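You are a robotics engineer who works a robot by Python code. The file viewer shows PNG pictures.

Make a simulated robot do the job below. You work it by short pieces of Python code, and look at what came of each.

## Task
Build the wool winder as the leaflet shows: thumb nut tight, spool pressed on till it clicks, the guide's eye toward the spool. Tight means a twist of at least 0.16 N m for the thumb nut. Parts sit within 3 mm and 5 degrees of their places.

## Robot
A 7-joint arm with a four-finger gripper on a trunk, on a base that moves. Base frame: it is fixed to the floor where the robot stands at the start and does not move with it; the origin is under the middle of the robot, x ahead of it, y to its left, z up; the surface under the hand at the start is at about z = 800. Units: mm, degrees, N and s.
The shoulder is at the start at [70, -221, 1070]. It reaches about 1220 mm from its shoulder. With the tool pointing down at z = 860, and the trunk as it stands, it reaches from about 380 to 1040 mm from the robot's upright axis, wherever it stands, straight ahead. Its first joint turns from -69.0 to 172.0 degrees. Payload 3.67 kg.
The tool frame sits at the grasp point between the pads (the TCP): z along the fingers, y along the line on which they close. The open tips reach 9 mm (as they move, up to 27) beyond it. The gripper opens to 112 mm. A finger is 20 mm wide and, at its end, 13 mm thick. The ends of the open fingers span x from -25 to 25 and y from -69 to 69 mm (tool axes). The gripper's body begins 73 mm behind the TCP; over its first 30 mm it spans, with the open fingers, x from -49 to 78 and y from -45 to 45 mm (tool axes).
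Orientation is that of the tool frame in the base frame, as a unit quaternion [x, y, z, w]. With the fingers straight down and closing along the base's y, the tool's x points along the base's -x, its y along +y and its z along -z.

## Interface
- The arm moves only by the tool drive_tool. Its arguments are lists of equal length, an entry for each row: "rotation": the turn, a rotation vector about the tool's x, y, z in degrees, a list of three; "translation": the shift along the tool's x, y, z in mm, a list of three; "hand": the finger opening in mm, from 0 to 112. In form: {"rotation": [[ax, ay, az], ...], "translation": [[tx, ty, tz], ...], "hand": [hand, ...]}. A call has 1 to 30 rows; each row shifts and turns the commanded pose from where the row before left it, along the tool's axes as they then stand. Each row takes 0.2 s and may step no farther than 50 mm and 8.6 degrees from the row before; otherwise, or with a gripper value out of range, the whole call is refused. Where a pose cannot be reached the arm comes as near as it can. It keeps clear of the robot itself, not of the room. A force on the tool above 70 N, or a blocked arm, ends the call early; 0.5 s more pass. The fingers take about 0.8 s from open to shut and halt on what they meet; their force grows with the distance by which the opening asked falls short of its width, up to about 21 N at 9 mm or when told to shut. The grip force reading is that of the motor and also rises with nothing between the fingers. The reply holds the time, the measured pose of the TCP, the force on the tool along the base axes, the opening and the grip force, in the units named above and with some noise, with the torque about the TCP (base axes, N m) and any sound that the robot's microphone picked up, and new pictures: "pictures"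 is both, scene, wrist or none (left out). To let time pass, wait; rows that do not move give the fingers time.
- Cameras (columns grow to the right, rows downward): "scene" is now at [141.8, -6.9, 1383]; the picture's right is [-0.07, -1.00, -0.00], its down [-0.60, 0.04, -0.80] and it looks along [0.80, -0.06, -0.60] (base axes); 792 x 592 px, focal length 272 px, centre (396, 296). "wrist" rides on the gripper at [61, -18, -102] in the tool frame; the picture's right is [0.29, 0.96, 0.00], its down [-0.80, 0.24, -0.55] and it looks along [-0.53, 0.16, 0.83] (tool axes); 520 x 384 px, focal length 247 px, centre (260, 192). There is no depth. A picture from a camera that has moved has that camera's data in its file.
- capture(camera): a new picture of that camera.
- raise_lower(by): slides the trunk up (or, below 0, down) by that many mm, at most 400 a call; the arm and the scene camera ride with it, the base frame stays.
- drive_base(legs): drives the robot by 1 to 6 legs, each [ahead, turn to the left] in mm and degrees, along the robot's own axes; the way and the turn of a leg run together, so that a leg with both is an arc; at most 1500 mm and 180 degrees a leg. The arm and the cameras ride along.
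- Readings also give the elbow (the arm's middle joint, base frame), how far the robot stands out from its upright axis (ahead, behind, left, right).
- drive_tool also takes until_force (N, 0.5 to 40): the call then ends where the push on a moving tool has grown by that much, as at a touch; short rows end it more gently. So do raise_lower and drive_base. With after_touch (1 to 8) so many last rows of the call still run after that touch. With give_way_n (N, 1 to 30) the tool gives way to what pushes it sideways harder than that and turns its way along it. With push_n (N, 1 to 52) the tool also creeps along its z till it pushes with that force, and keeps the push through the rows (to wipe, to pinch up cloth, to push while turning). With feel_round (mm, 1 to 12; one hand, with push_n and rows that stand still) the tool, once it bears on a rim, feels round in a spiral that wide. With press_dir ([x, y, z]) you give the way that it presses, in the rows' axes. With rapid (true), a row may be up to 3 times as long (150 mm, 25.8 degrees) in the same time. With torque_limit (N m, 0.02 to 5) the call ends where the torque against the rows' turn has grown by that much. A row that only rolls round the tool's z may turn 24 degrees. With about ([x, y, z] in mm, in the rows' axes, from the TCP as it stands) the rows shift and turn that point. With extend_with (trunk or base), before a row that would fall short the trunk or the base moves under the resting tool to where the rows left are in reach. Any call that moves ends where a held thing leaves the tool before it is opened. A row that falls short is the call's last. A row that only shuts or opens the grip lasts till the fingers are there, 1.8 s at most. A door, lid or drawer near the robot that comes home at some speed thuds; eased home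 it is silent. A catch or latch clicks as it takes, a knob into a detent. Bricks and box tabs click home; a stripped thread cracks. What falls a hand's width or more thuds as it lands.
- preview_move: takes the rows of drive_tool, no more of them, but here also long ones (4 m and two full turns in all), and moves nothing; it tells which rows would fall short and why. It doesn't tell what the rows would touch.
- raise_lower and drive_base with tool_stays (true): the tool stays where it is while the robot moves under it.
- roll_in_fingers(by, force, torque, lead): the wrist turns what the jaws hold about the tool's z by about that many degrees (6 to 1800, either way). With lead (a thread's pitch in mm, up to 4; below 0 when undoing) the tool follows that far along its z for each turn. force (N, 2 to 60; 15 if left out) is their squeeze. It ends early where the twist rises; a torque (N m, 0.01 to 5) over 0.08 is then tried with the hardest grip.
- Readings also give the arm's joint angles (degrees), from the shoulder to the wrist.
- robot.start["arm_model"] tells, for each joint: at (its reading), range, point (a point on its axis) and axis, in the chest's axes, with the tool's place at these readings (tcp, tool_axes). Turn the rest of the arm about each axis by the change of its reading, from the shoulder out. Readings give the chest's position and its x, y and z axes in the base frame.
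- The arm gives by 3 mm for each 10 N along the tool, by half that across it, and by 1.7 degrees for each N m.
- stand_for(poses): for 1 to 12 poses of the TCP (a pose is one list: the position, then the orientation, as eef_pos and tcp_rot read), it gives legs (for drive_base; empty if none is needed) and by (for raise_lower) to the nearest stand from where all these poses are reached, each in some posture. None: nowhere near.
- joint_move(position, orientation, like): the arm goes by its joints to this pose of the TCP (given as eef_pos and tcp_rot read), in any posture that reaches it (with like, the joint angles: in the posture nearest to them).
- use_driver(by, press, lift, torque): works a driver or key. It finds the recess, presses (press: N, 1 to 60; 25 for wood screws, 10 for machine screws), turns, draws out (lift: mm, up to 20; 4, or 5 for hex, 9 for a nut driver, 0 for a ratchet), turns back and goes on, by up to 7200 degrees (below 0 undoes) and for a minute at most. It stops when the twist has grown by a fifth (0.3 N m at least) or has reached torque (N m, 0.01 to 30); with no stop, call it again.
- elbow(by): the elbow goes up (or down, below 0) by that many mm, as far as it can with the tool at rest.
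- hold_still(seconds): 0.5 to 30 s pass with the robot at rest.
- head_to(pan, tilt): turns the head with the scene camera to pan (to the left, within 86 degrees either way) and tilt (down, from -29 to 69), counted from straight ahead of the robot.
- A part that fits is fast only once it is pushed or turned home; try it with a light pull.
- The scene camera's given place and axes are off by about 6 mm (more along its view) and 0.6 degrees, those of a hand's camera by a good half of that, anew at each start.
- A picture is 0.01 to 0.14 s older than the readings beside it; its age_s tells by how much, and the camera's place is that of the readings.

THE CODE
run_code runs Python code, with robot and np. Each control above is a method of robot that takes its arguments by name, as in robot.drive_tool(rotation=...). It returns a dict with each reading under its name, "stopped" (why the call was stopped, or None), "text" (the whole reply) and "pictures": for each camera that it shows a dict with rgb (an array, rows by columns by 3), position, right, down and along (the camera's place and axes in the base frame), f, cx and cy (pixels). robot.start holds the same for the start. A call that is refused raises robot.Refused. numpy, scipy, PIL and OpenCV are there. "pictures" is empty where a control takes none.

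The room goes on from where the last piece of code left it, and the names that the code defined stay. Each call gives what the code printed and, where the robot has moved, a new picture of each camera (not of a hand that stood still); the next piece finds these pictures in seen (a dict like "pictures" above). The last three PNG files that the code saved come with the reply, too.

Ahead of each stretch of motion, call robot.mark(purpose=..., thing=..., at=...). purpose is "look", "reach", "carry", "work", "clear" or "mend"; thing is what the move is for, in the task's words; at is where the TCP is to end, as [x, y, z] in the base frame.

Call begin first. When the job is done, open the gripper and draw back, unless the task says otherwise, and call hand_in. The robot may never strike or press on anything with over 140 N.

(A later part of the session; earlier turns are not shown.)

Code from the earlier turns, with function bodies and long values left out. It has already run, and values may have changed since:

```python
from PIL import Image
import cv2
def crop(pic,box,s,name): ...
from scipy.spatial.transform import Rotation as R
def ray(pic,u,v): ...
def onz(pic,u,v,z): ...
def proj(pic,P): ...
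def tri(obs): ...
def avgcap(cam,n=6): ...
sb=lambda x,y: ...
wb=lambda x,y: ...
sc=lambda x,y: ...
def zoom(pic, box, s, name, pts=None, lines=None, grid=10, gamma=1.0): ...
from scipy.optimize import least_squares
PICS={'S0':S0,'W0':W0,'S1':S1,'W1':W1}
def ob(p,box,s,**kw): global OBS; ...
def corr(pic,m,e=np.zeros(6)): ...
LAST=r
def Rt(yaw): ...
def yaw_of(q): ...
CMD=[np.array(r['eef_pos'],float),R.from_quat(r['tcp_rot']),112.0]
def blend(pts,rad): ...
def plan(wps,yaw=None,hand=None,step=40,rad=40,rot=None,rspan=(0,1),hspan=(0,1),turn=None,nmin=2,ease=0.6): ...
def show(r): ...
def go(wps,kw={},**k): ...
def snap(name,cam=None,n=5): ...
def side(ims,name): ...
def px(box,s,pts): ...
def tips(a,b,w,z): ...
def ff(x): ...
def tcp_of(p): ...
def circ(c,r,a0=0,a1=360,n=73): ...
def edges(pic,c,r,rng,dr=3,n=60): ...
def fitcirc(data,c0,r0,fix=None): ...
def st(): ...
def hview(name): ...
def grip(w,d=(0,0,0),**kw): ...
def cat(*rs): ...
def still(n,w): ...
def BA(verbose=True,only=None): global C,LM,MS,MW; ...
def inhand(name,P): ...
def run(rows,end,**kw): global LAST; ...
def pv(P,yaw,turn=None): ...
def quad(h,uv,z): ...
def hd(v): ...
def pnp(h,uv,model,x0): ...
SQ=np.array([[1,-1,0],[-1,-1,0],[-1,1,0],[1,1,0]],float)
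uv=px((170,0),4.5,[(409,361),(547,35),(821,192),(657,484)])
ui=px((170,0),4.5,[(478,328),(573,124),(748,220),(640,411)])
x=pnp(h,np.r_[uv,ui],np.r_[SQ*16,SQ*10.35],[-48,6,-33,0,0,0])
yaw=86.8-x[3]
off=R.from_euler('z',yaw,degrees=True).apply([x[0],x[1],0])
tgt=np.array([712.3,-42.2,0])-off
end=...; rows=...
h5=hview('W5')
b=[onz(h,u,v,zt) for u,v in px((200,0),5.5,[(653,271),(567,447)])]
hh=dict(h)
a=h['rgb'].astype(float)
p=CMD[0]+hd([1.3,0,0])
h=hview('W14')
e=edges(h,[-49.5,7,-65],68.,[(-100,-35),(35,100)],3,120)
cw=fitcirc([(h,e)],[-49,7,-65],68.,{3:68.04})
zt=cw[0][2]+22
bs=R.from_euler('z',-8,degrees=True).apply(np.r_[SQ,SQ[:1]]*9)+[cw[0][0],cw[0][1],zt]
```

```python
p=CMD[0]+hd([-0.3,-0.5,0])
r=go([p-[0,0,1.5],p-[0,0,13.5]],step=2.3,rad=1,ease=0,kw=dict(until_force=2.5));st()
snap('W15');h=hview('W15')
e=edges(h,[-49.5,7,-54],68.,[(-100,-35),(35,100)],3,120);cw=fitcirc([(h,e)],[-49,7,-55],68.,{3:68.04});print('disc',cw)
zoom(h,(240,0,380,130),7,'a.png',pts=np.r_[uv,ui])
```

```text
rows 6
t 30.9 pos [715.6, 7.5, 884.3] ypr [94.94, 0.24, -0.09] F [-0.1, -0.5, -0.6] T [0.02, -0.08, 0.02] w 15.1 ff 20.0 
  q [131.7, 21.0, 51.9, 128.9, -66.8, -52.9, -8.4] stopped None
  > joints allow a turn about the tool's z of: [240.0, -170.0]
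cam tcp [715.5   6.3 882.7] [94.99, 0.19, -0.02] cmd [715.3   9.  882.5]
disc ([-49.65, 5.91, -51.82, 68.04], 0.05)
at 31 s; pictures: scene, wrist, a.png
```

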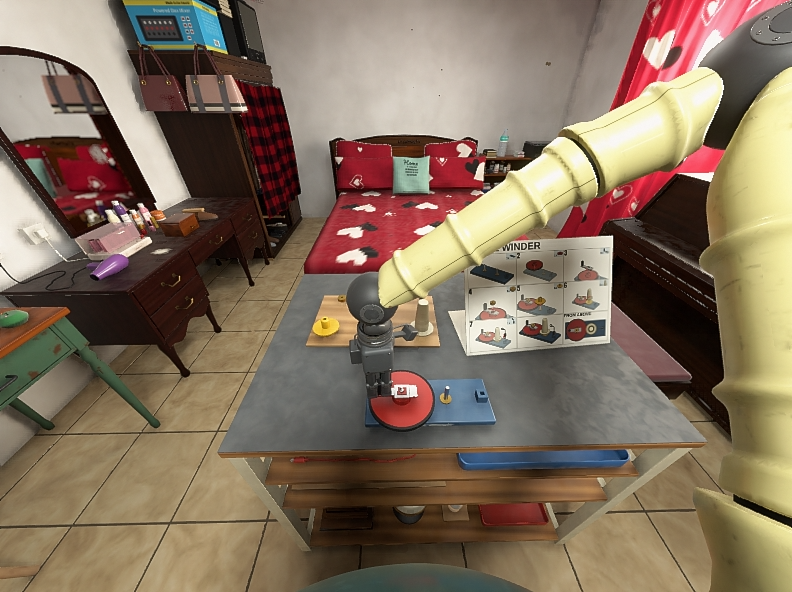

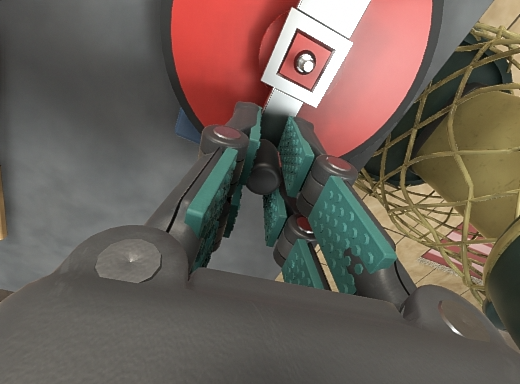

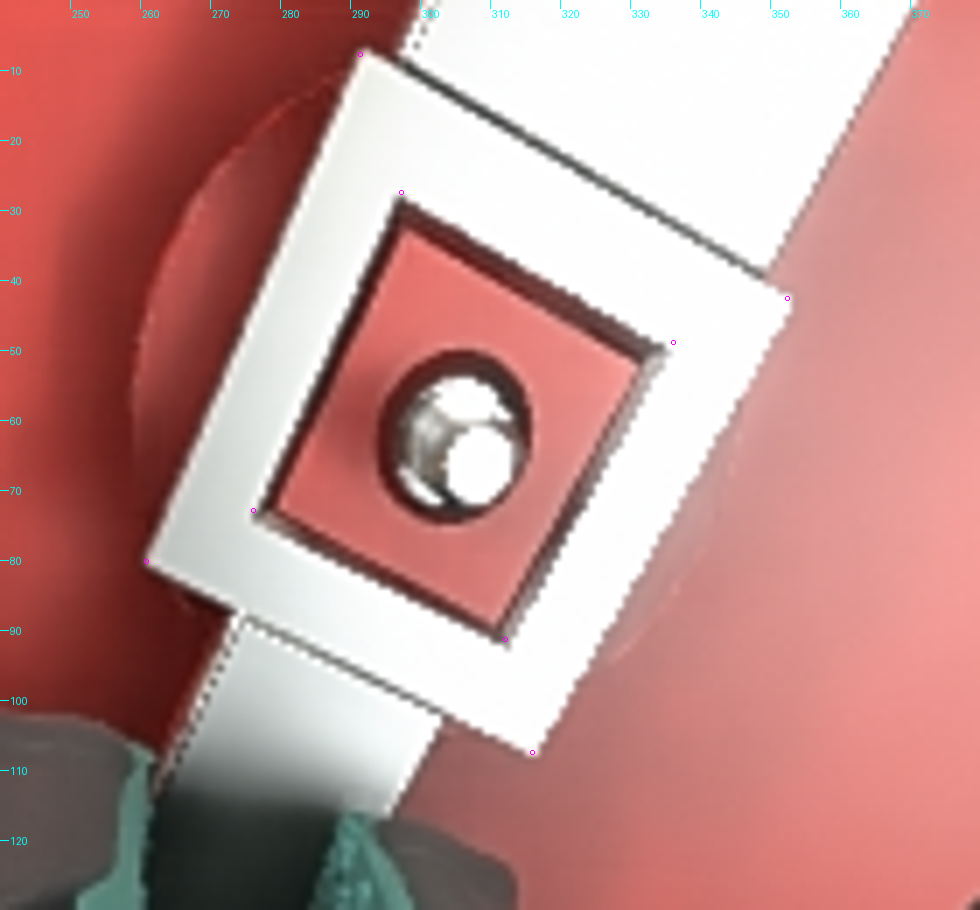

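```python
e=edges(h,[-49.6,6,-38],22.,[(-125,-70)],2,120);print('hub',[np.round(np.hypot(*(np.array([onz(h,u,v,z) for u,v in e])[:,:2]-[-49.65,5.91]).T).mean(),2) for z in(-37,-39,-41)])
BA(only=['nut','bBL','pin1'])
n=LM['nut']
e=edges(C['W12'],n,15,[(-130,60)],3,40);print(fitcirc([(C['W12'],e)],n,15,{2:n[2]}))
side([zoom(C['W12'],(340,130,415,210),8,'a.png',gamma=0.7),zoom(C['W1'],(235,210,272,248),10,'a.png',gamma=.7),zoom(C['S10'],(330,286,355,310),14,'a.png',gamma=.7)],'a.png')
```

```text
hub [np.float64(21.59), np.float64(21.56), np.float64(21.53)]
MW [-0.83  2.66  2.95 -0.12 -0.19  0.25] [0.32 0.38 0.92 0.11 0.12 0.06]
MS [-4.04  2.54 15.2   0.36  0.07  0.11] [2.06 2.13 2.08 0.16 0.15 0.14]
bBL [1151.2  191.2  804.1] [1.2 0.6 1.4]
nut [1115.3  124.9  818.9] [1.2 0.6 1.6]
pin1 [712.5 -41.7 863.3] [0.9 0.7 2.1]
([1116.12, 124.72, 818.93, 14.55], 0.16)
at 31 s; pictures: a.png
```

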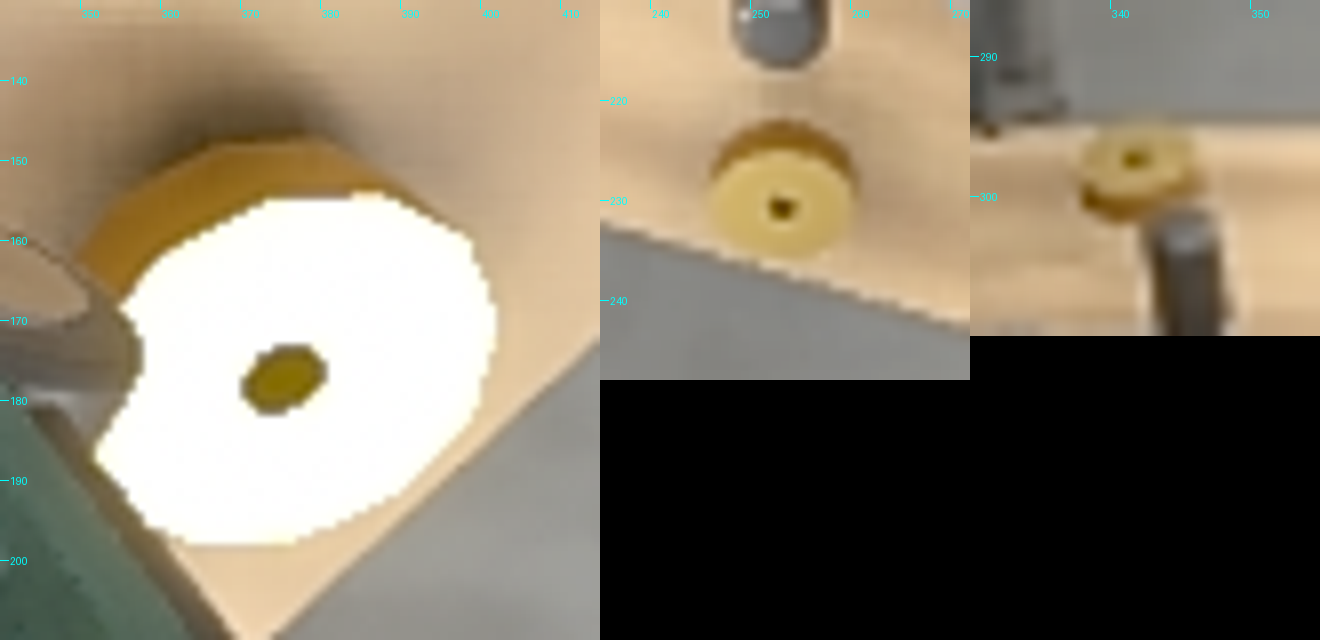

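```python
robot.mark(purpose="clear",thing="crank",at=[715,9,940])
r=grip(32)
snap('W16')
robot.mark(purpose="reach",thing="thumb nut",at=[1115.5,124.8,836])
p=CMD[0]
rows,end=plan([[p[0],p[1],960],[1114.5,124.5,935],[1114.5,124.5,856]],yaw=122,hand=46,step=48,rad=45,rspan=(0.25,0.85),hspan=(0.3,0.7),ease=0.85)
print(robot.preview_move(**rows)['text'],len(rows['hand']))
r=run(rows,end);st()
snap('W17');h=hview('W17');snap('S17')
side([zoom(C['W16'],(220,0,380,210),4,'a.png'),zoom(h,(200,80,330,210),6,'a.png',lines=[circ([0,0,-37],15)])],'a.png')
zoom(C['S17'],(355,360,505,435),8,'b.png')
```

```text
t 31.6 pos [715.5, 7.2, 883.9] ypr [94.94, 0.16, -0.01] F [-0.1, -0.1, 0.5] T [-0.01, 0.04, 0.02] w 32.0 ff 0.0 
  q [131.7, 21.0, 51.9, 128.9, -66.9, -52.9, -8.4] stopped None
  > mean force: [0.17, -0.26, -0.35]
  > joints allow a turn about the tool's z of: [240.0, -170.0]
every row is in reach 17
t 35.5 pos [1116.5, 124.0, 857.3] ypr [122.0, 0.27, -0.25] F [-0.1, 0.5, 1.0] T [-0.02, 0.0, 0.0] w 46.0 ff 0.0 
  q [105.2, 1.6, 60.1, 58.1, -60.5, -74.9, -73.6] stopped None
  > joints allow a turn about the tool's z of: [270.0, -100.0]
cam tcp [1116.   123.5  856.4] [122.07, 0.18, -0.18] cmd [1114.5  124.5  856. ]
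at 36 s; pictures: scene, wrist, a.png, b.png
```

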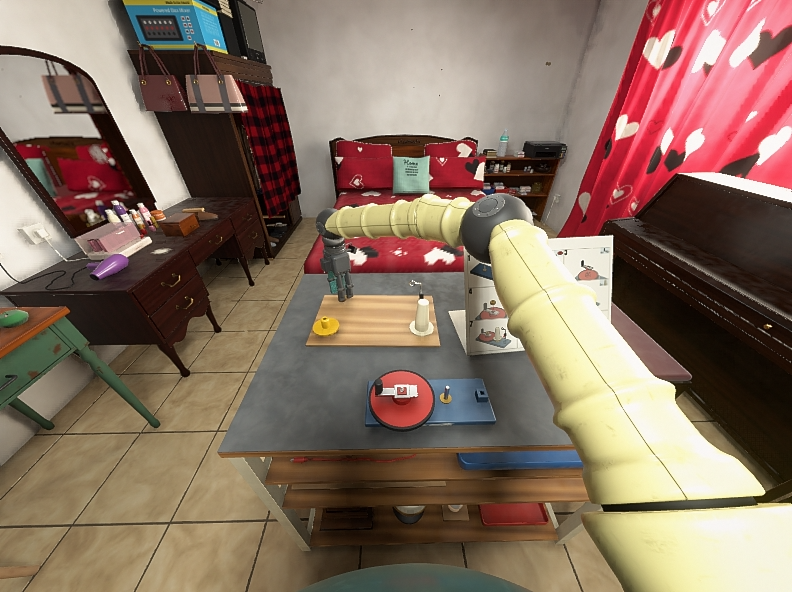

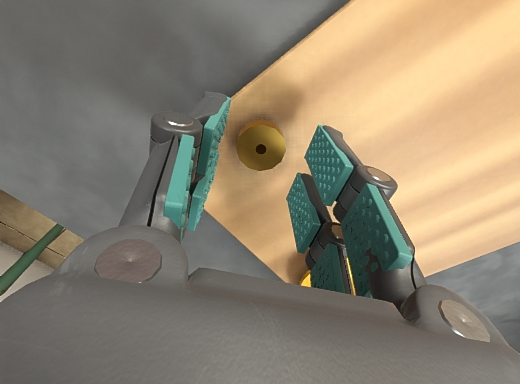

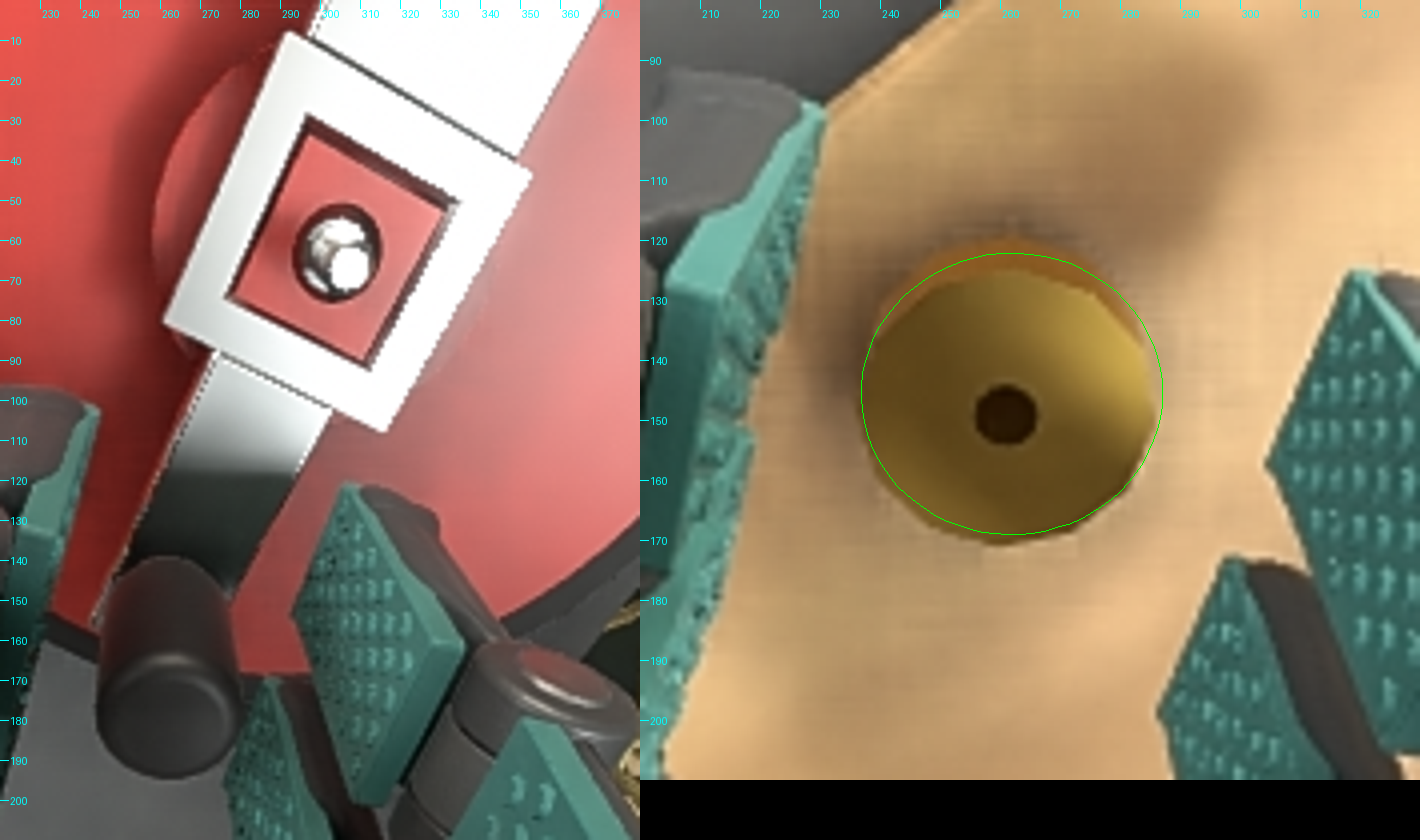

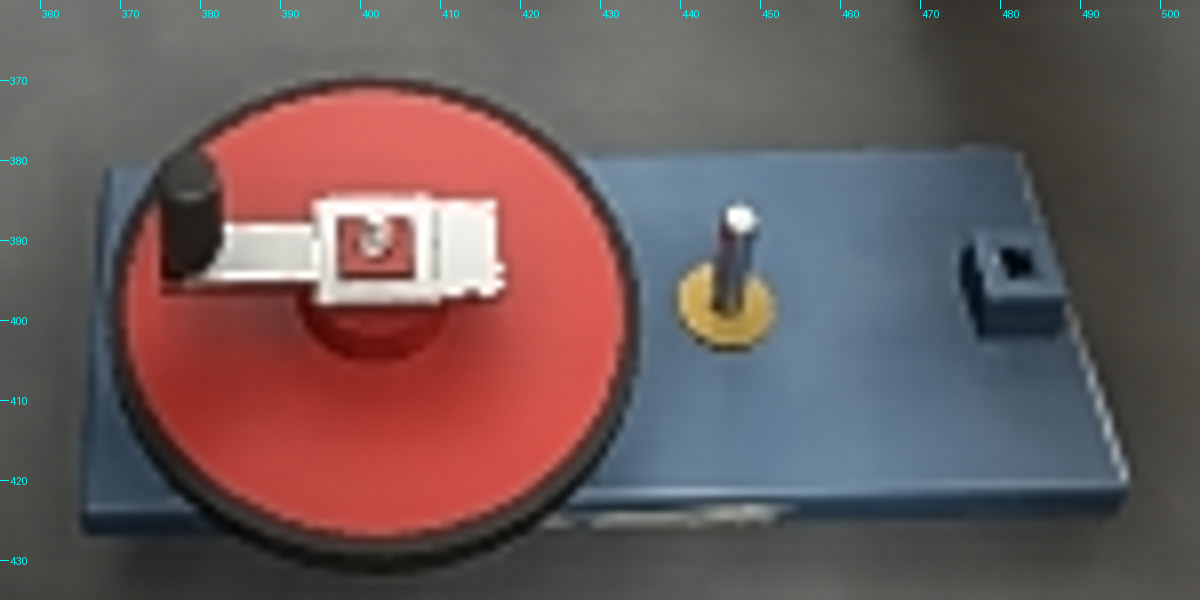

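```python
print(LAST['elbow'],LAST['chest position'])
print('leaflet TL',tri([(C['S0'],435+86/8,200+126/8),(C['S1'],458+46/8,230+108/8)]),'TR',tri([(C['S0'],435+1072/8,200+85/8),(C['S1'],458+1240/8,230+47/8)]))
ob('W17',(200-640/6,80),6,nut=(1006,415));BA(only=['nut'])
n=inhand('W17',LM['nut']);print(n)
e=edges(h,n,14.8,[(0,360)],1.2,120);c_=fitcirc([(h,e)],n,15,{2:n[2]});print(c_)
P=np.array([onz(h,u,v,n[2]) for u,v in e])[:,:2]-c_[0][:2];a=np.arctan2(P[:,1],P[:,0]);rr=np.clip(np.hypot(*P.T)-c_[0][3],-.5,.5)
for k in(10,12,14,16):
    z=(rr*np.exp(1j*k*a)).mean();print(k,abs(z),np.degrees(np.angle(z))/k)
for z in(-47,-49,-51,-53):print(z,np.linalg.norm((onz(h,261,119.7,z)-n)[:2]))
```

```text
[781.3, -204.4, 1186.3] [205.5, -0.3, 1068.6]
leaflet TL (array([ 988.5, -225.7, 1065.4]), [array([ 0.1, -0.1]), array([-0.1,  0.1])]) TR (array([1007.2, -647.2, 1064.1]), [array([-0.1,  0.1]), array([ 0.1, -0.1])])
MW [-0.83  2.66  2.96 -0.12 -0.19  0.26] [0.31 0.38 0.89 0.11 0.12 0.06]
MS [-4.04  2.55 15.22  0.36  0.07  0.11] [2.04 2.13 2.07 0.16 0.15 0.14]
nut [1115.1  124.9  819.1] [0.6 0.5 1. ]
[  1.7  -0.1 -37.4]
([1.74, -0.09, -37.35, 14.74], 0.14)
10 0.022365789735582883 -11.370527526706695
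12 0.09310017758927125 13.687525751266925
14 0.016174742515515237 -12.084383367228744
16 0.015347905460596138 -0.32125421460246795
-47 14.839136727747723
-49 14.208637845562638
-51 13.578143726833792
-53 12.947655067439616
at 36 s; pictures: none, as the robot has not moved
```

```python
p=CMD[0]+hd([1.3,-0.1,0])
rows,end=plan([p-[0,0,6],p-[0,0,20.3]],hand=38,step=8,rad=4); end[2]=0.
r=run(cat(rows,still(1,38),still(2,0)),end);st()
snap('W18');h=hview('W18')
def nutfit(h,z=-17):
    e=edges(h,[0,0,z],14.8,[(-60,60),(120,240)],2,120);a=fitcirc([(h,e)],[0,0,z],15,{3:14.74})
    e2=edges(h,[0,0,z],3,[(0,360)],2,40);b=fitcirc([(h,e2)],[0,0,z],3,{2:z});print('nut',a,'hole',b);return np.r_[e,e2]
e=nutfit(h)
zoom(h,(190,85,340,230),6,'a.png',pts=e)
```

```text
t 37.4 pos [1114.8, 125.2, 835.4] ypr [122.0, 0.37, -0.19] F [-0.7, -0.3, 0.7] T [0.0, 0.01, 0.01] w 28.1 ff 21.4 
  q [104.2, 1.2, 59.2, 58.1, -60.6, -73.6, -73.5] stopped None
  > mean force: [-0.18, 0.08, 0.15]
  > joints allow a turn about the tool's z of: [270.0, -100.0]
cam tcp [1114.2  125.7  834.9] [121.97, 0.28, -0.18] cmd [1113.9  125.7  835.7]
nut ([-1.32, 0.37, -14.79, 14.74], 0.15) hole ([-0.21, 0.85, -17.0, 3.24], 0.04)
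at 37 s; pictures: scene, wrist, a.png
```

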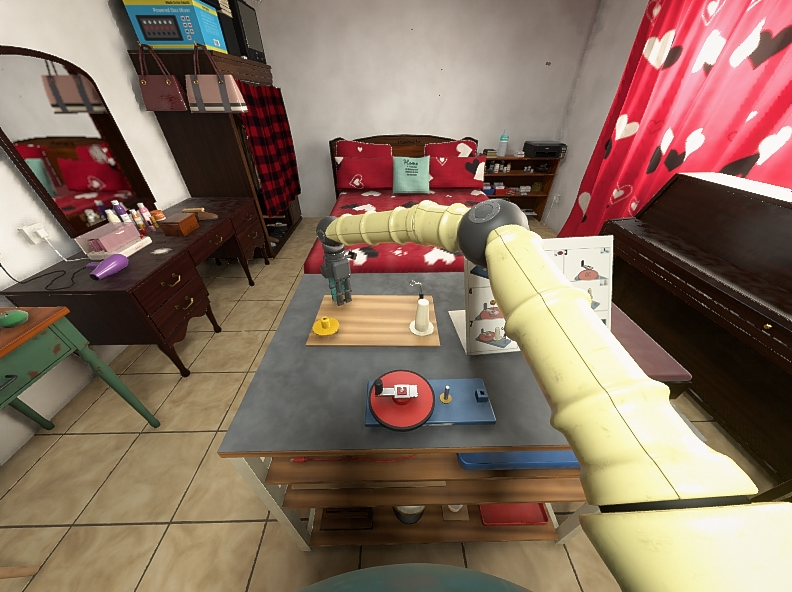

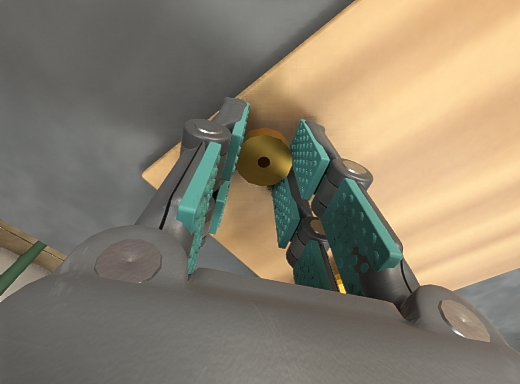

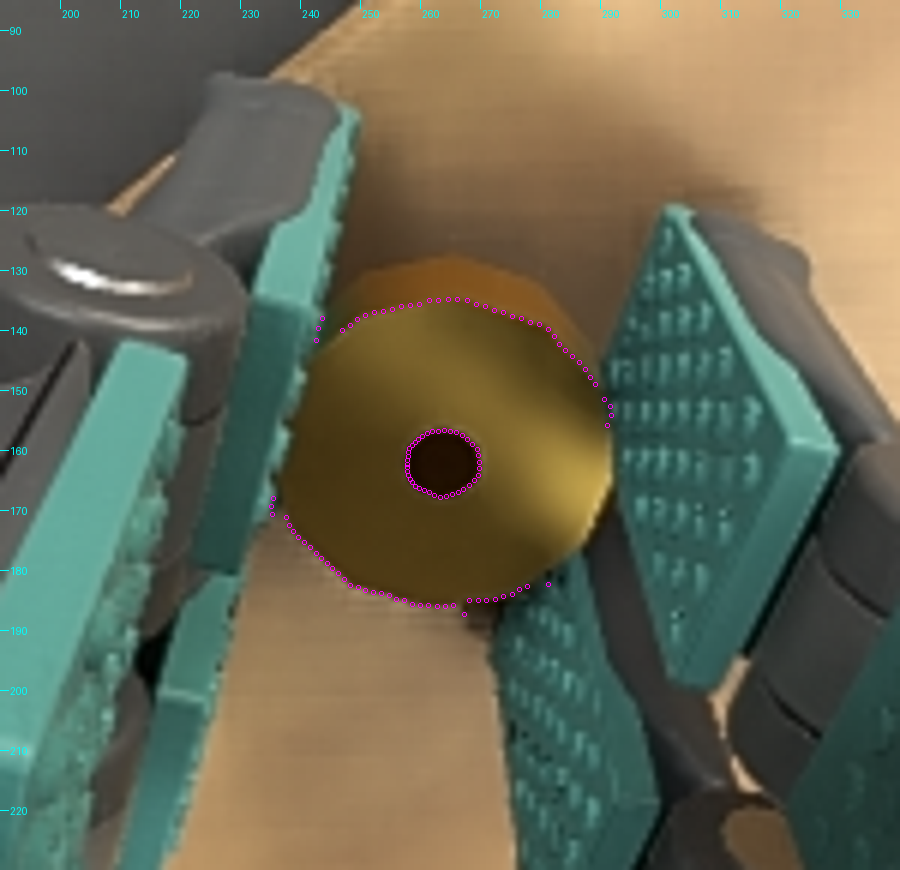

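```python
h16=hview('W16');e=edges(h16,[-49.5,6,-52],68.,[(-100,-35),(35,100)],3,120);cw=fitcirc([(h16,e)],[-49,7,-55],68.,{3:68.04});print('disc',cw,'stud',onz(h16,220+349/4,267/4,cw[0][2]+32.5))
robot.mark(purpose="carry",thing="thumb nut",at=[712.3,-41.7,892])
p=CMD[0]
rows,end=plan([[p[0],p[1],925],[712.3,-41.7,960],[712.3,-41.7,901]],step=46,rad=40,ease=0.95)
print(robot.preview_move(**rows)['text'],len(rows['hand']))
r=run(rows,end);st()
snap('W19');h=hview('W19');e0=nutfit(h)
def discfit(h,z,c=(0,0),rng=[(-15,15),(105,250)]):
    e=edges(h,[c[0],c[1],z],68.,rng,3.5,120);cw=fitcirc([(h,e)],[0,0,z],68.,{3:68.04})
    e=edges(h,cw[0][:3],68.,rng,1.5,120);cw=fitcirc([(h,e)],[0,0,z],68.,{3:68.04});print('disc',cw,len(e));return np.array(cw[0][:3]),e
cw,e=discfit(h,-70)
zoom(h,(130,0,400,240),4.5,'a.png',pts=np.r_[e,e0])
```

```text
disc ([-49.12, 5.79, -51.35, 68.04], 0.07) stud [-48.9   5.8 -18.8]
every row is in reach 19
t 41.5 pos [714.6, -42.9, 901.3] ypr [121.85, 0.26, 0.01] F [-0.3, 0.5, -0.4] T [0.01, 0.02, 0.0] w 28.1 ff 20.9 
  q [130.1, 30.6, 54.8, 131.6, -69.6, -60.2, -37.3] stopped None
  > joints allow a turn about the tool's z of: [290.0, -140.0]
cam tcp [714.2 -42.6 899.5] [122.05, 0.13, -0.21] cmd [712.3 -41.7 901. ]
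nut ([-1.14, 0.3, -15.09, 14.74], 0.16) hole ([-0.22, 0.83, -17.0, 3.22], 0.02)
disc ([1.04, -1.06, -70.04, 68.04], 0.04) 57
at 42 s; pictures: scene, wrist, a.png
```

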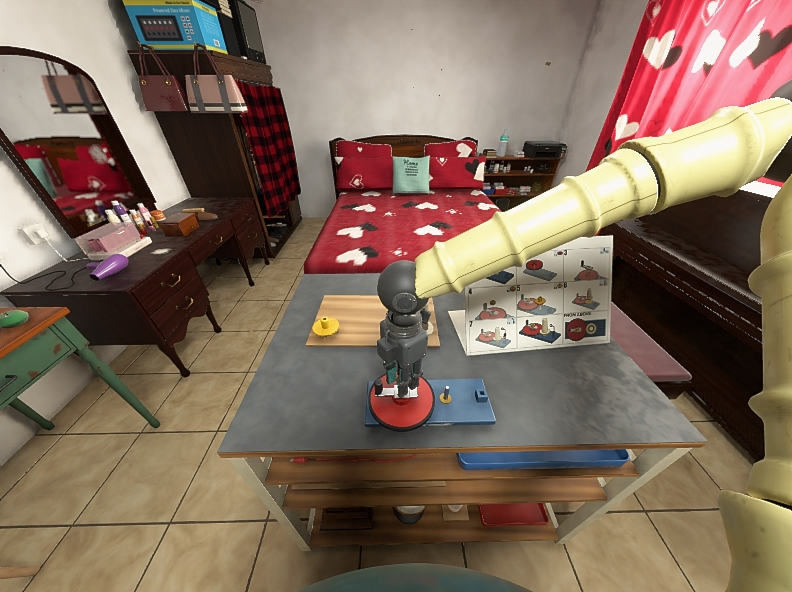

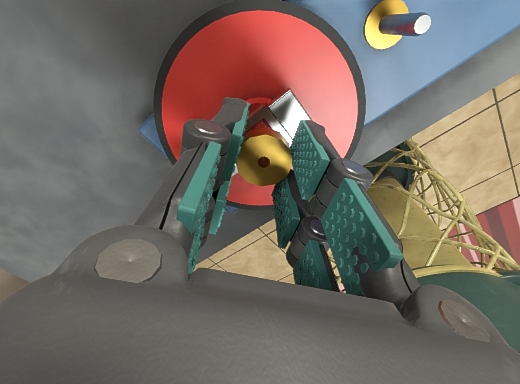

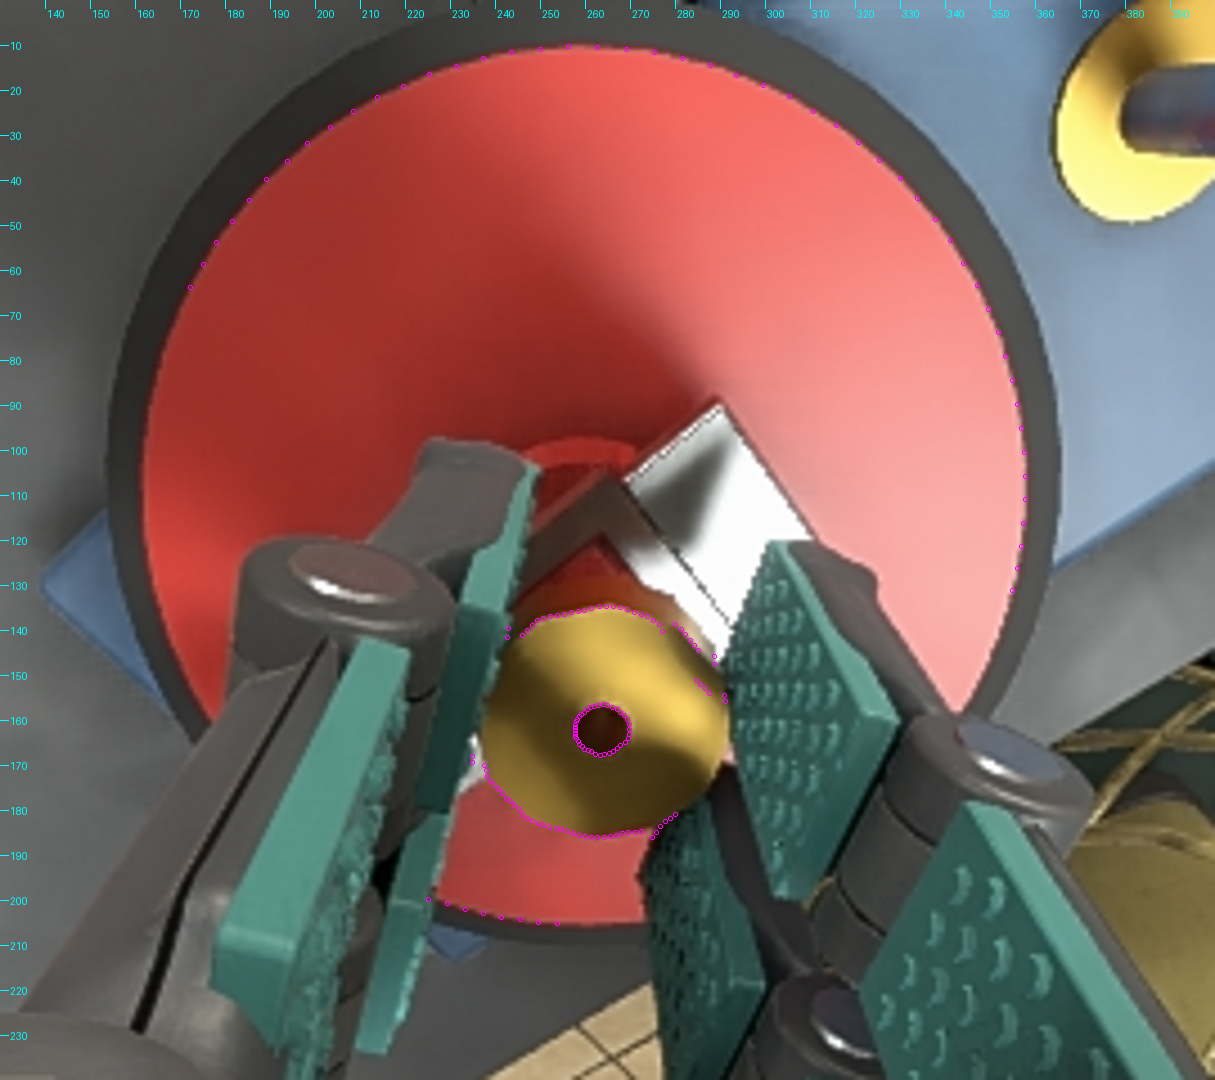

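```python
p=CMD[0]+hd([1.7,-1.5,0])
r=go([p-[0,0,2.5],p-[0,0,13]],step=2.0,rad=1,ease=0,kw=dict(until_force=2.5));st()
snap('W20');h=hview('W20');e0=nutfit(h);cw,e=discfit(h,-70+(901-CMD[0][2]))
zoom(h,(190,85,340,230),6,'a.png')
```

```text
rows 7
t 43.3 pos [714.5, -37.9, 892.0] ypr [121.85, 0.26, 0.01] F [0.2, -0.4, -0.8] T [0.0, -0.02, 0.01] w 28.1 ff 20.2 
  q [129.5, 29.6, 54.3, 131.5, -70.5, -59.2, -36.5] stopped stopped in row 6: the force on the tool changed by as much as was asked; the commanded pose now lies on the row's line, as far along as the tool got
  > joints allow a turn about the tool's z of: [280.0, -140.0]
  > stopped in row 6: the force on the tool changed by as much as was asked; the commanded pose now lies on the row's line, as far along as the tool got
cam tcp [713.2 -38.7 890.6] [122.03, 0.14, -0.11] cmd [712.7 -39.5 891.6]
nut ([-1.04, 0.3, -15.25, 14.74], 0.14) hole ([-0.22, 0.85, -17.0, 3.22], 0.03)
disc ([-2.54, 1.36, -60.03, 68.04], 0.05) 59
at 43 s; pictures: scene, wrist, a.png
```

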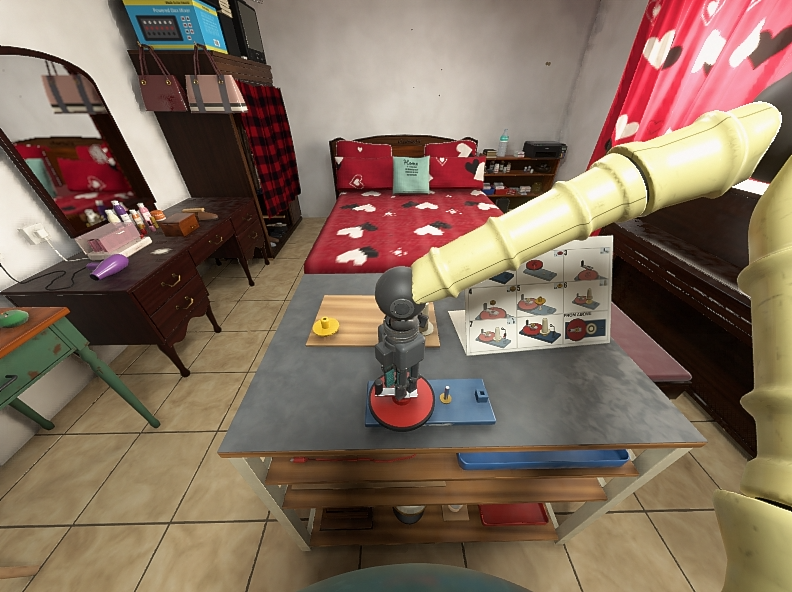

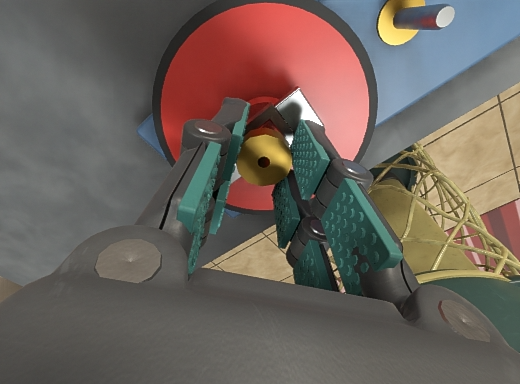

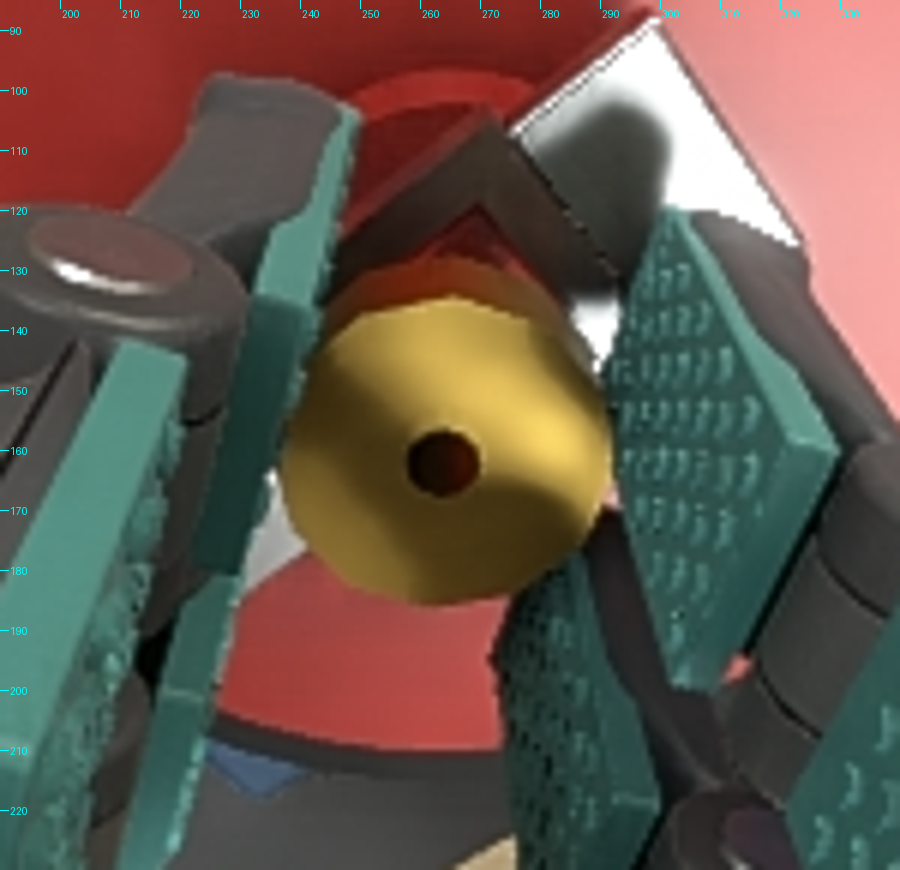

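```python
p=CMD[0]+hd([-1.65,0.9,0])
a,e1=plan([p],nmin=1); CMD0=list(CMD); CMD[:]=e1
b,end=plan([p-[0,0,5]],step=1.01,ease=0); CMD[:]=CMD0
r=run(cat(a,b),end,until_force=3);st()
snap('W21');h=hview('W21');e0=nutfit(h);cw,e=discfit(h,-59)
zoom(h,(190,85,340,230),6,'a.png')
```

```text
t 44.8 pos [713.6, -41.4, 892.0] ypr [121.85, 0.36, 0.07] F [-0.8, 1.6, 0.3] T [0.08, 0.01, -0.02] w 28.1 ff 20.9 
  q [129.6, 29.9, 54.1, 131.7, -70.5, -59.1, -36.6] stopped stopped in row 5: the force on the tool changed by as much as was asked; the commanded pose now lies on the row's line, as far along as the tool got
  > joints allow a turn about the tool's z of: [280.0, -140.0]
  > stopped in row 5: the force on the tool changed by as much as was asked; the commanded pose now lies on the row's line, as far along as the tool got
cam tcp [714.9 -41.1 892.2] [122.09, 0.23, -0.08] cmd [712.8 -41.3 892.4]
nut ([-1.05, 0.3, -15.24, 14.74], 0.15) hole ([-0.23, 0.81, -17.0, 3.2], 0.03)
disc ([-1.28, 0.1, -59.97, 68.04], 0.06) 59
at 45 s; pictures: scene, wrist, a.png
```

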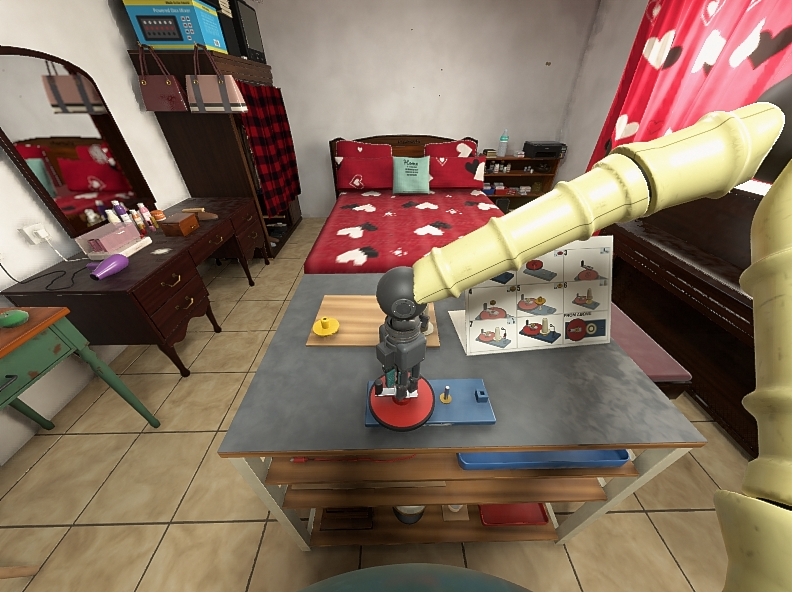

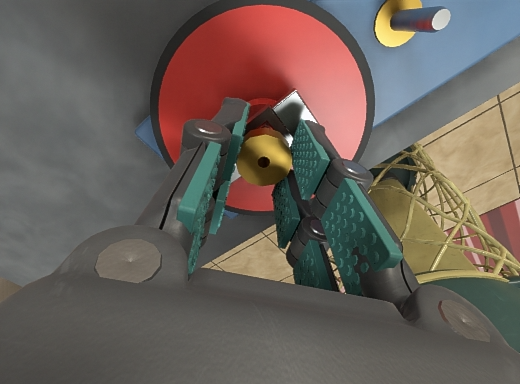

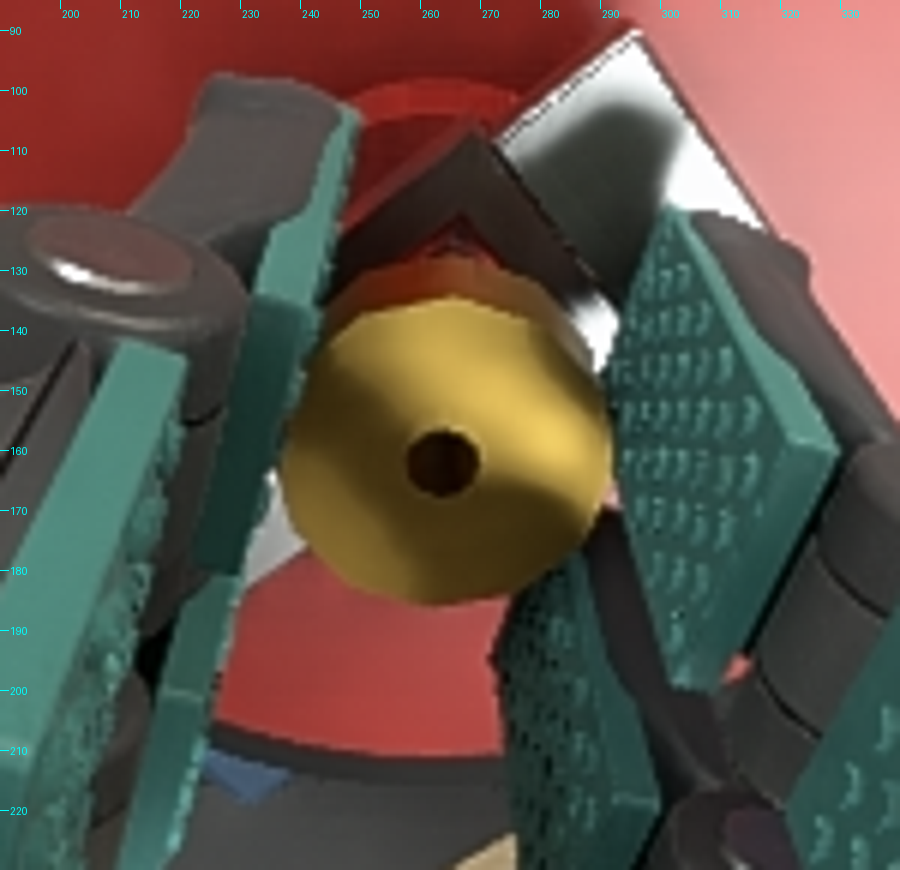

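```python
robot.mark(purpose="work",thing="thumb nut",at=[713,-41.3,882])
rows=dict(rotation=[[0,0,0]]+[[0,0,19]]*4+[[0,0,0]],translation=[[0,0,0]]*6,hand=[0]*6)
r=run(rows,[CMD[0],Rt(46),0.],push_n=4,torque_limit=0.2,about=[1.15,0.2,0]);st()
snap('W22');h=hview('W22');e0=nutfit(h);cw,e=discfit(h,-59)
zoom(h,(150,60,400,280),4.5,'a.png')
```

```text
t 46.5 pos [715.4, -41.1, 889.0] ypr [46.16, 0.35, 0.23] F [-2.5, 2.2, 1.9] T [0.02, 0.01, -0.01] w 28.1 ff 21.4 
  q [140.1, 21.1, 42.0, 131.5, -61.2, -46.0, 31.9] stopped None
  > joints allow a turn about the tool's z of: [210.0, -210.0]
cam tcp [715.8 -41.5 887.1] [46.1, 0.28, 0.21] cmd [714.6 -41.8 888. ]
nut ([-2.73, 0.04, -12.23, 14.74], 0.15) hole ([-0.48, 0.91, -17.0, 3.25], 0.03)
disc ([-2.21, 0.45, -57.19, 68.04], 0.04) 59
at 47 s; pictures: scene, wrist, a.png
```

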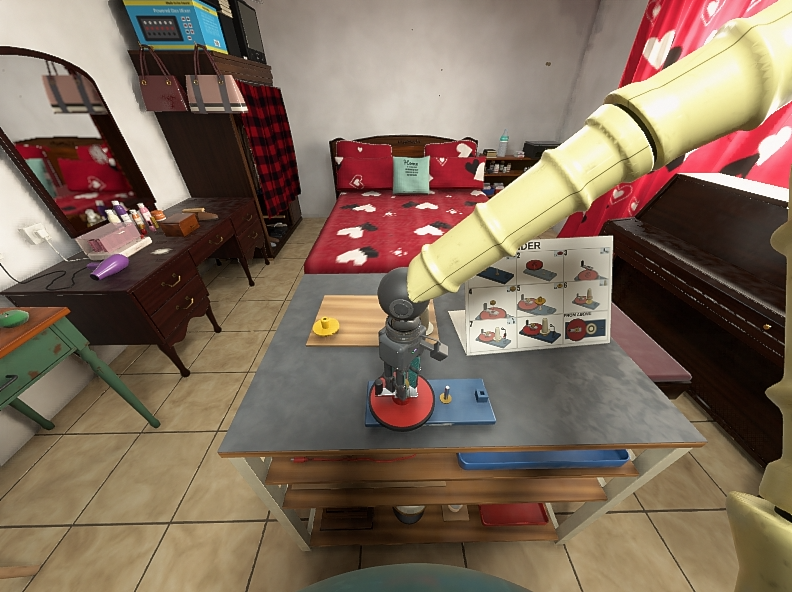

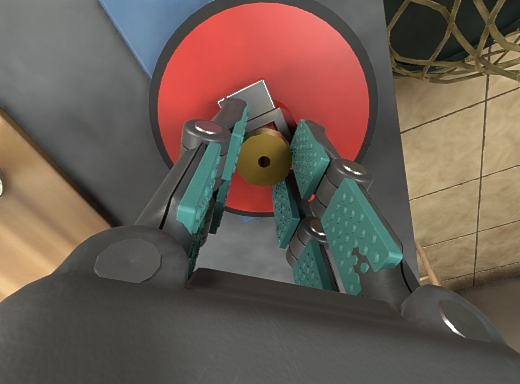

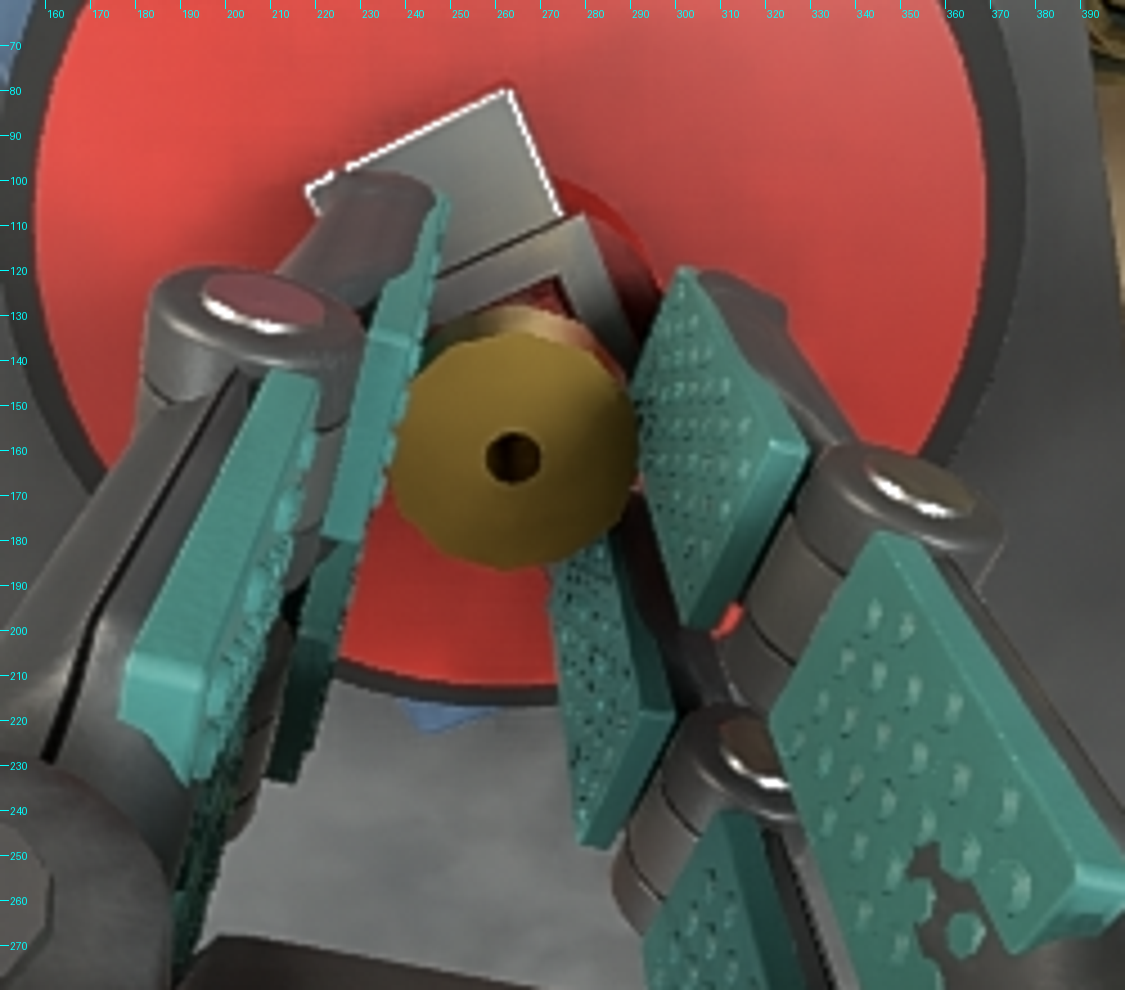

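```python
def poly(c,ph,r=15.0,n=12): 
    a=np.radians(ph+np.arange(n+1)*360/n);return np.stack([c[0]+r*np.cos(a),c[1]+r*np.sin(a),np.full(n+1,c[2])],1)
def rect(h,c,half=20,s=14,name=None):
    g=(np.arange(2*half*s)+.5)/s-half;X,Y=np.meshgrid(g,g,indexing='ij')
    uv=proj(h,np.stack([X+c[0],Y+c[1],np.full_like(X,c[2])],-1).reshape(-1,3)).reshape(len(g),len(g),2)-.5
    return Image.fromarray(cv2.remap(h['rgb'],uv[...,0].astype('f4'),uv[...,1].astype('f4'),cv2.INTER_CUBIC))
def nutpose(name,z=-15,c=(-1,0.3),rng=[(-50,35),(125,225)]):
    h=hview(name);e=edges(h,[c[0],c[1],z],14.8,rng,1.6,180);best=None
    def f(x):
        P=np.array([onz(h,u,v,x[2]) for u,v in e])[:,:2]-x[:2];a=(np.degrees(np.arctan2(P[:,1],P[:,0]))-x[3])%30-15
        return np.hypot(*P.T)*np.cos(np.radians(a))-15.08*np.cos(np.radians(15))
    for ph in(0,8,15,23):
        s=least_squares(f,[c[0],c[1],z,ph],loss='soft_l1',f_scale=0.08)
        if best is None or s.cost<best.cost:best=s
    x=best.x;x[3]%=30;yw=yaw_of(PICS[name]['q'])[0]
    print(name,'nut',np.round(x,2).tolist(),'med',round(float(np.median(abs(best.fun))),3),'world phase',round((x[3]+yw)%30,1));return x
xs=[nutpose('W18'),nutpose('W21'),nutpose('W22',-12.3,(-2.7,0))]
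side([rect(hview(n),x,20,12) for n,x in zip(('W18','W21','W22'),xs)],'a.png')
print(LAST['text'])
```

```text
W18 nut [-1.13, 0.52, -15.23, 12.72] med 0.038 world phase 14.7
W21 nut [-1.21, 0.41, -15.03, 12.76] med 0.052 world phase 14.6
W22 nut [-2.74, 0.26, -12.19, 13.38] med 0.068 world phase 29.5
time: 46.5
eef_pos: [715.4, -41.1, 889.0]
tcp_rot: [-0.392, 0.92, 0.003, -0.002]
contact_force: [-2.5, 2.2, 1.9]
wrist_torque: [0.02, 0.01, -0.01]
grip_width: 28.1
finger_force: 21.4
joint angles: [140.1, 21.1, 42.0, 131.5, -61.2, -46.0, 31.9]
elbow: [610.4, -387.2, 1432.5]
joints allow a turn about the tool's z of: [210.0, -210.0]
trunk travel left (down, up): [-518.0, 322.0]
robot x, y, heading: [207.3, 3.7, 0.1]
stands out: [566.0, 280.0, 300.0, 477.0]
chest position: [205.4, -0.6, 1069.0]
chest axes: [[1.0, 0.0, -0.0001], [0.0, 1.0, 0.0003], [0.0001, -0.0003, 1.0]]
head pan, tilt: [-4.2, 36.7]
at 47 s; pictures: a.png
```

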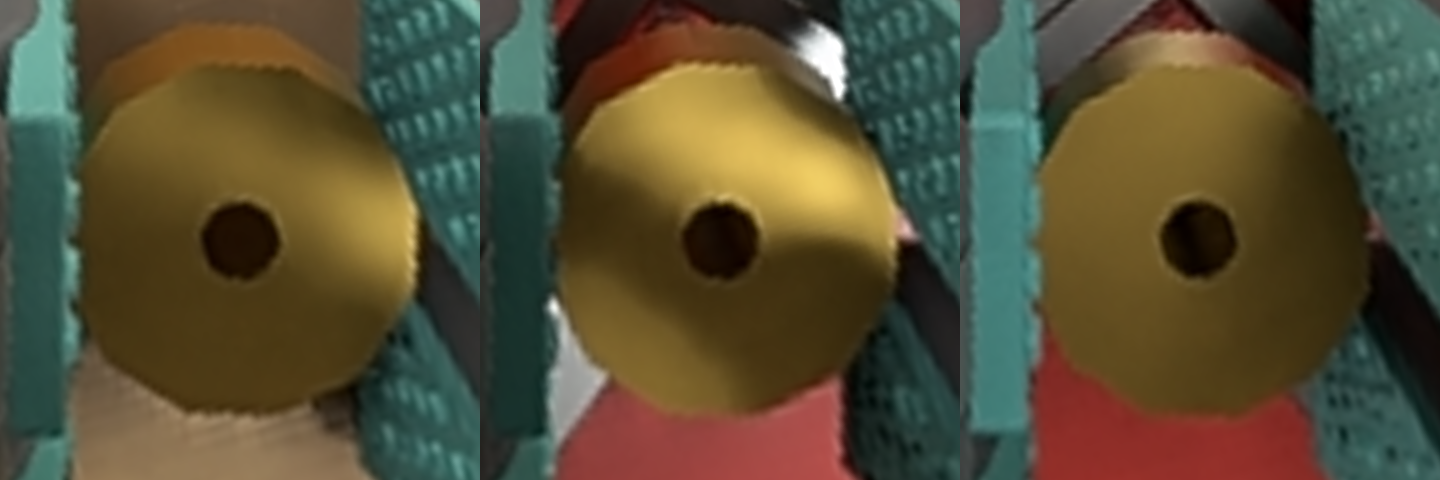

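```python
def nut6(name,x0,T=None,rng=[(-50,35),(75,105),(125,225)],lo=(160,215)):
    h=hview(name);e=edges(h,x0[:3],14.6,rng,1.3,180)
    eb=edges(h,x0[:3],17.6,[lo],1.3,180);eh=edges(h,x0[:3],3.15,[(0,360)],1.,30)
    def onpl(uv,x,dz):
        Rm=R.from_euler('xy',x[4:6],degrees=True);n=Rm.apply([0,0,1]);c=x[:3]+n*dz;out=[]
        for u,v in uv:
            o,d=ray(h,u,v);out.append(Rm.inv().apply(o+d*((c-o)@n)/(d@n)-c)[:2])
        return np.array(out)
    def pr(P,x):
        a=(np.degrees(np.arctan2(P[:,1],P[:,0]))-x[3])%30-15
        return np.hypot(*P.T)*np.cos(np.radians(a))-15.08*np.cos(np.radians(15))
    def f(x):
        rh=np.hypot(*onpl(eh,x,0).T)
        return np.r_[pr(onpl(e,x,0),x),pr(onpl(eb,x,-x[6]),x),rh-rh.mean(),[] if T is None else [(x[6]-T)*50]]
    s=least_squares(f,np.r_[x0[:4],0,0,T or 10],loss='soft_l1',f_scale=0.08)
    print(name,np.round(s.x,2).tolist(),round(float(np.median(abs(s.fun))),3));return s.x,np.r_[e,eb,eh]
a,ea=nut6('W18',xs[0]);b,eb=nut6('W21',xs[1]);c_,ec=nut6('W22',xs[2]);nut6('W21',xs[1],a[6]);nut6('W22',xs[2],a[6])
snap('S22')
side([zoom(hview('W21'),(225,110,305,195),8,'a.png',pts=eb),zoom(hview('W22'),(225,110,305,195),8,'a.png',pts=ec)],'a.png')
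zoom(C['S22'],(355,340,505,435),8,'b.png')
```

```text
W18 [-1.47, 0.41, -14.43, 13.26, 0.39, 1.03, 9.68] 0.038
W21 [-1.82, 0.3, -13.71, 12.61, -0.32, 1.3, 9.54] 0.054
W22 [-1.97, 0.43, -13.96, 13.15, -0.96, -2.23, 9.87] 0.057
W21 [-1.73, 0.33, -13.89, 12.61, -0.25, 1.1, 9.68] 0.058
W22 [-2.03, 0.4, -13.82, 13.2, -0.98, -2.04, 9.68] 0.056
at 47 s; pictures: a.png, b.png
```

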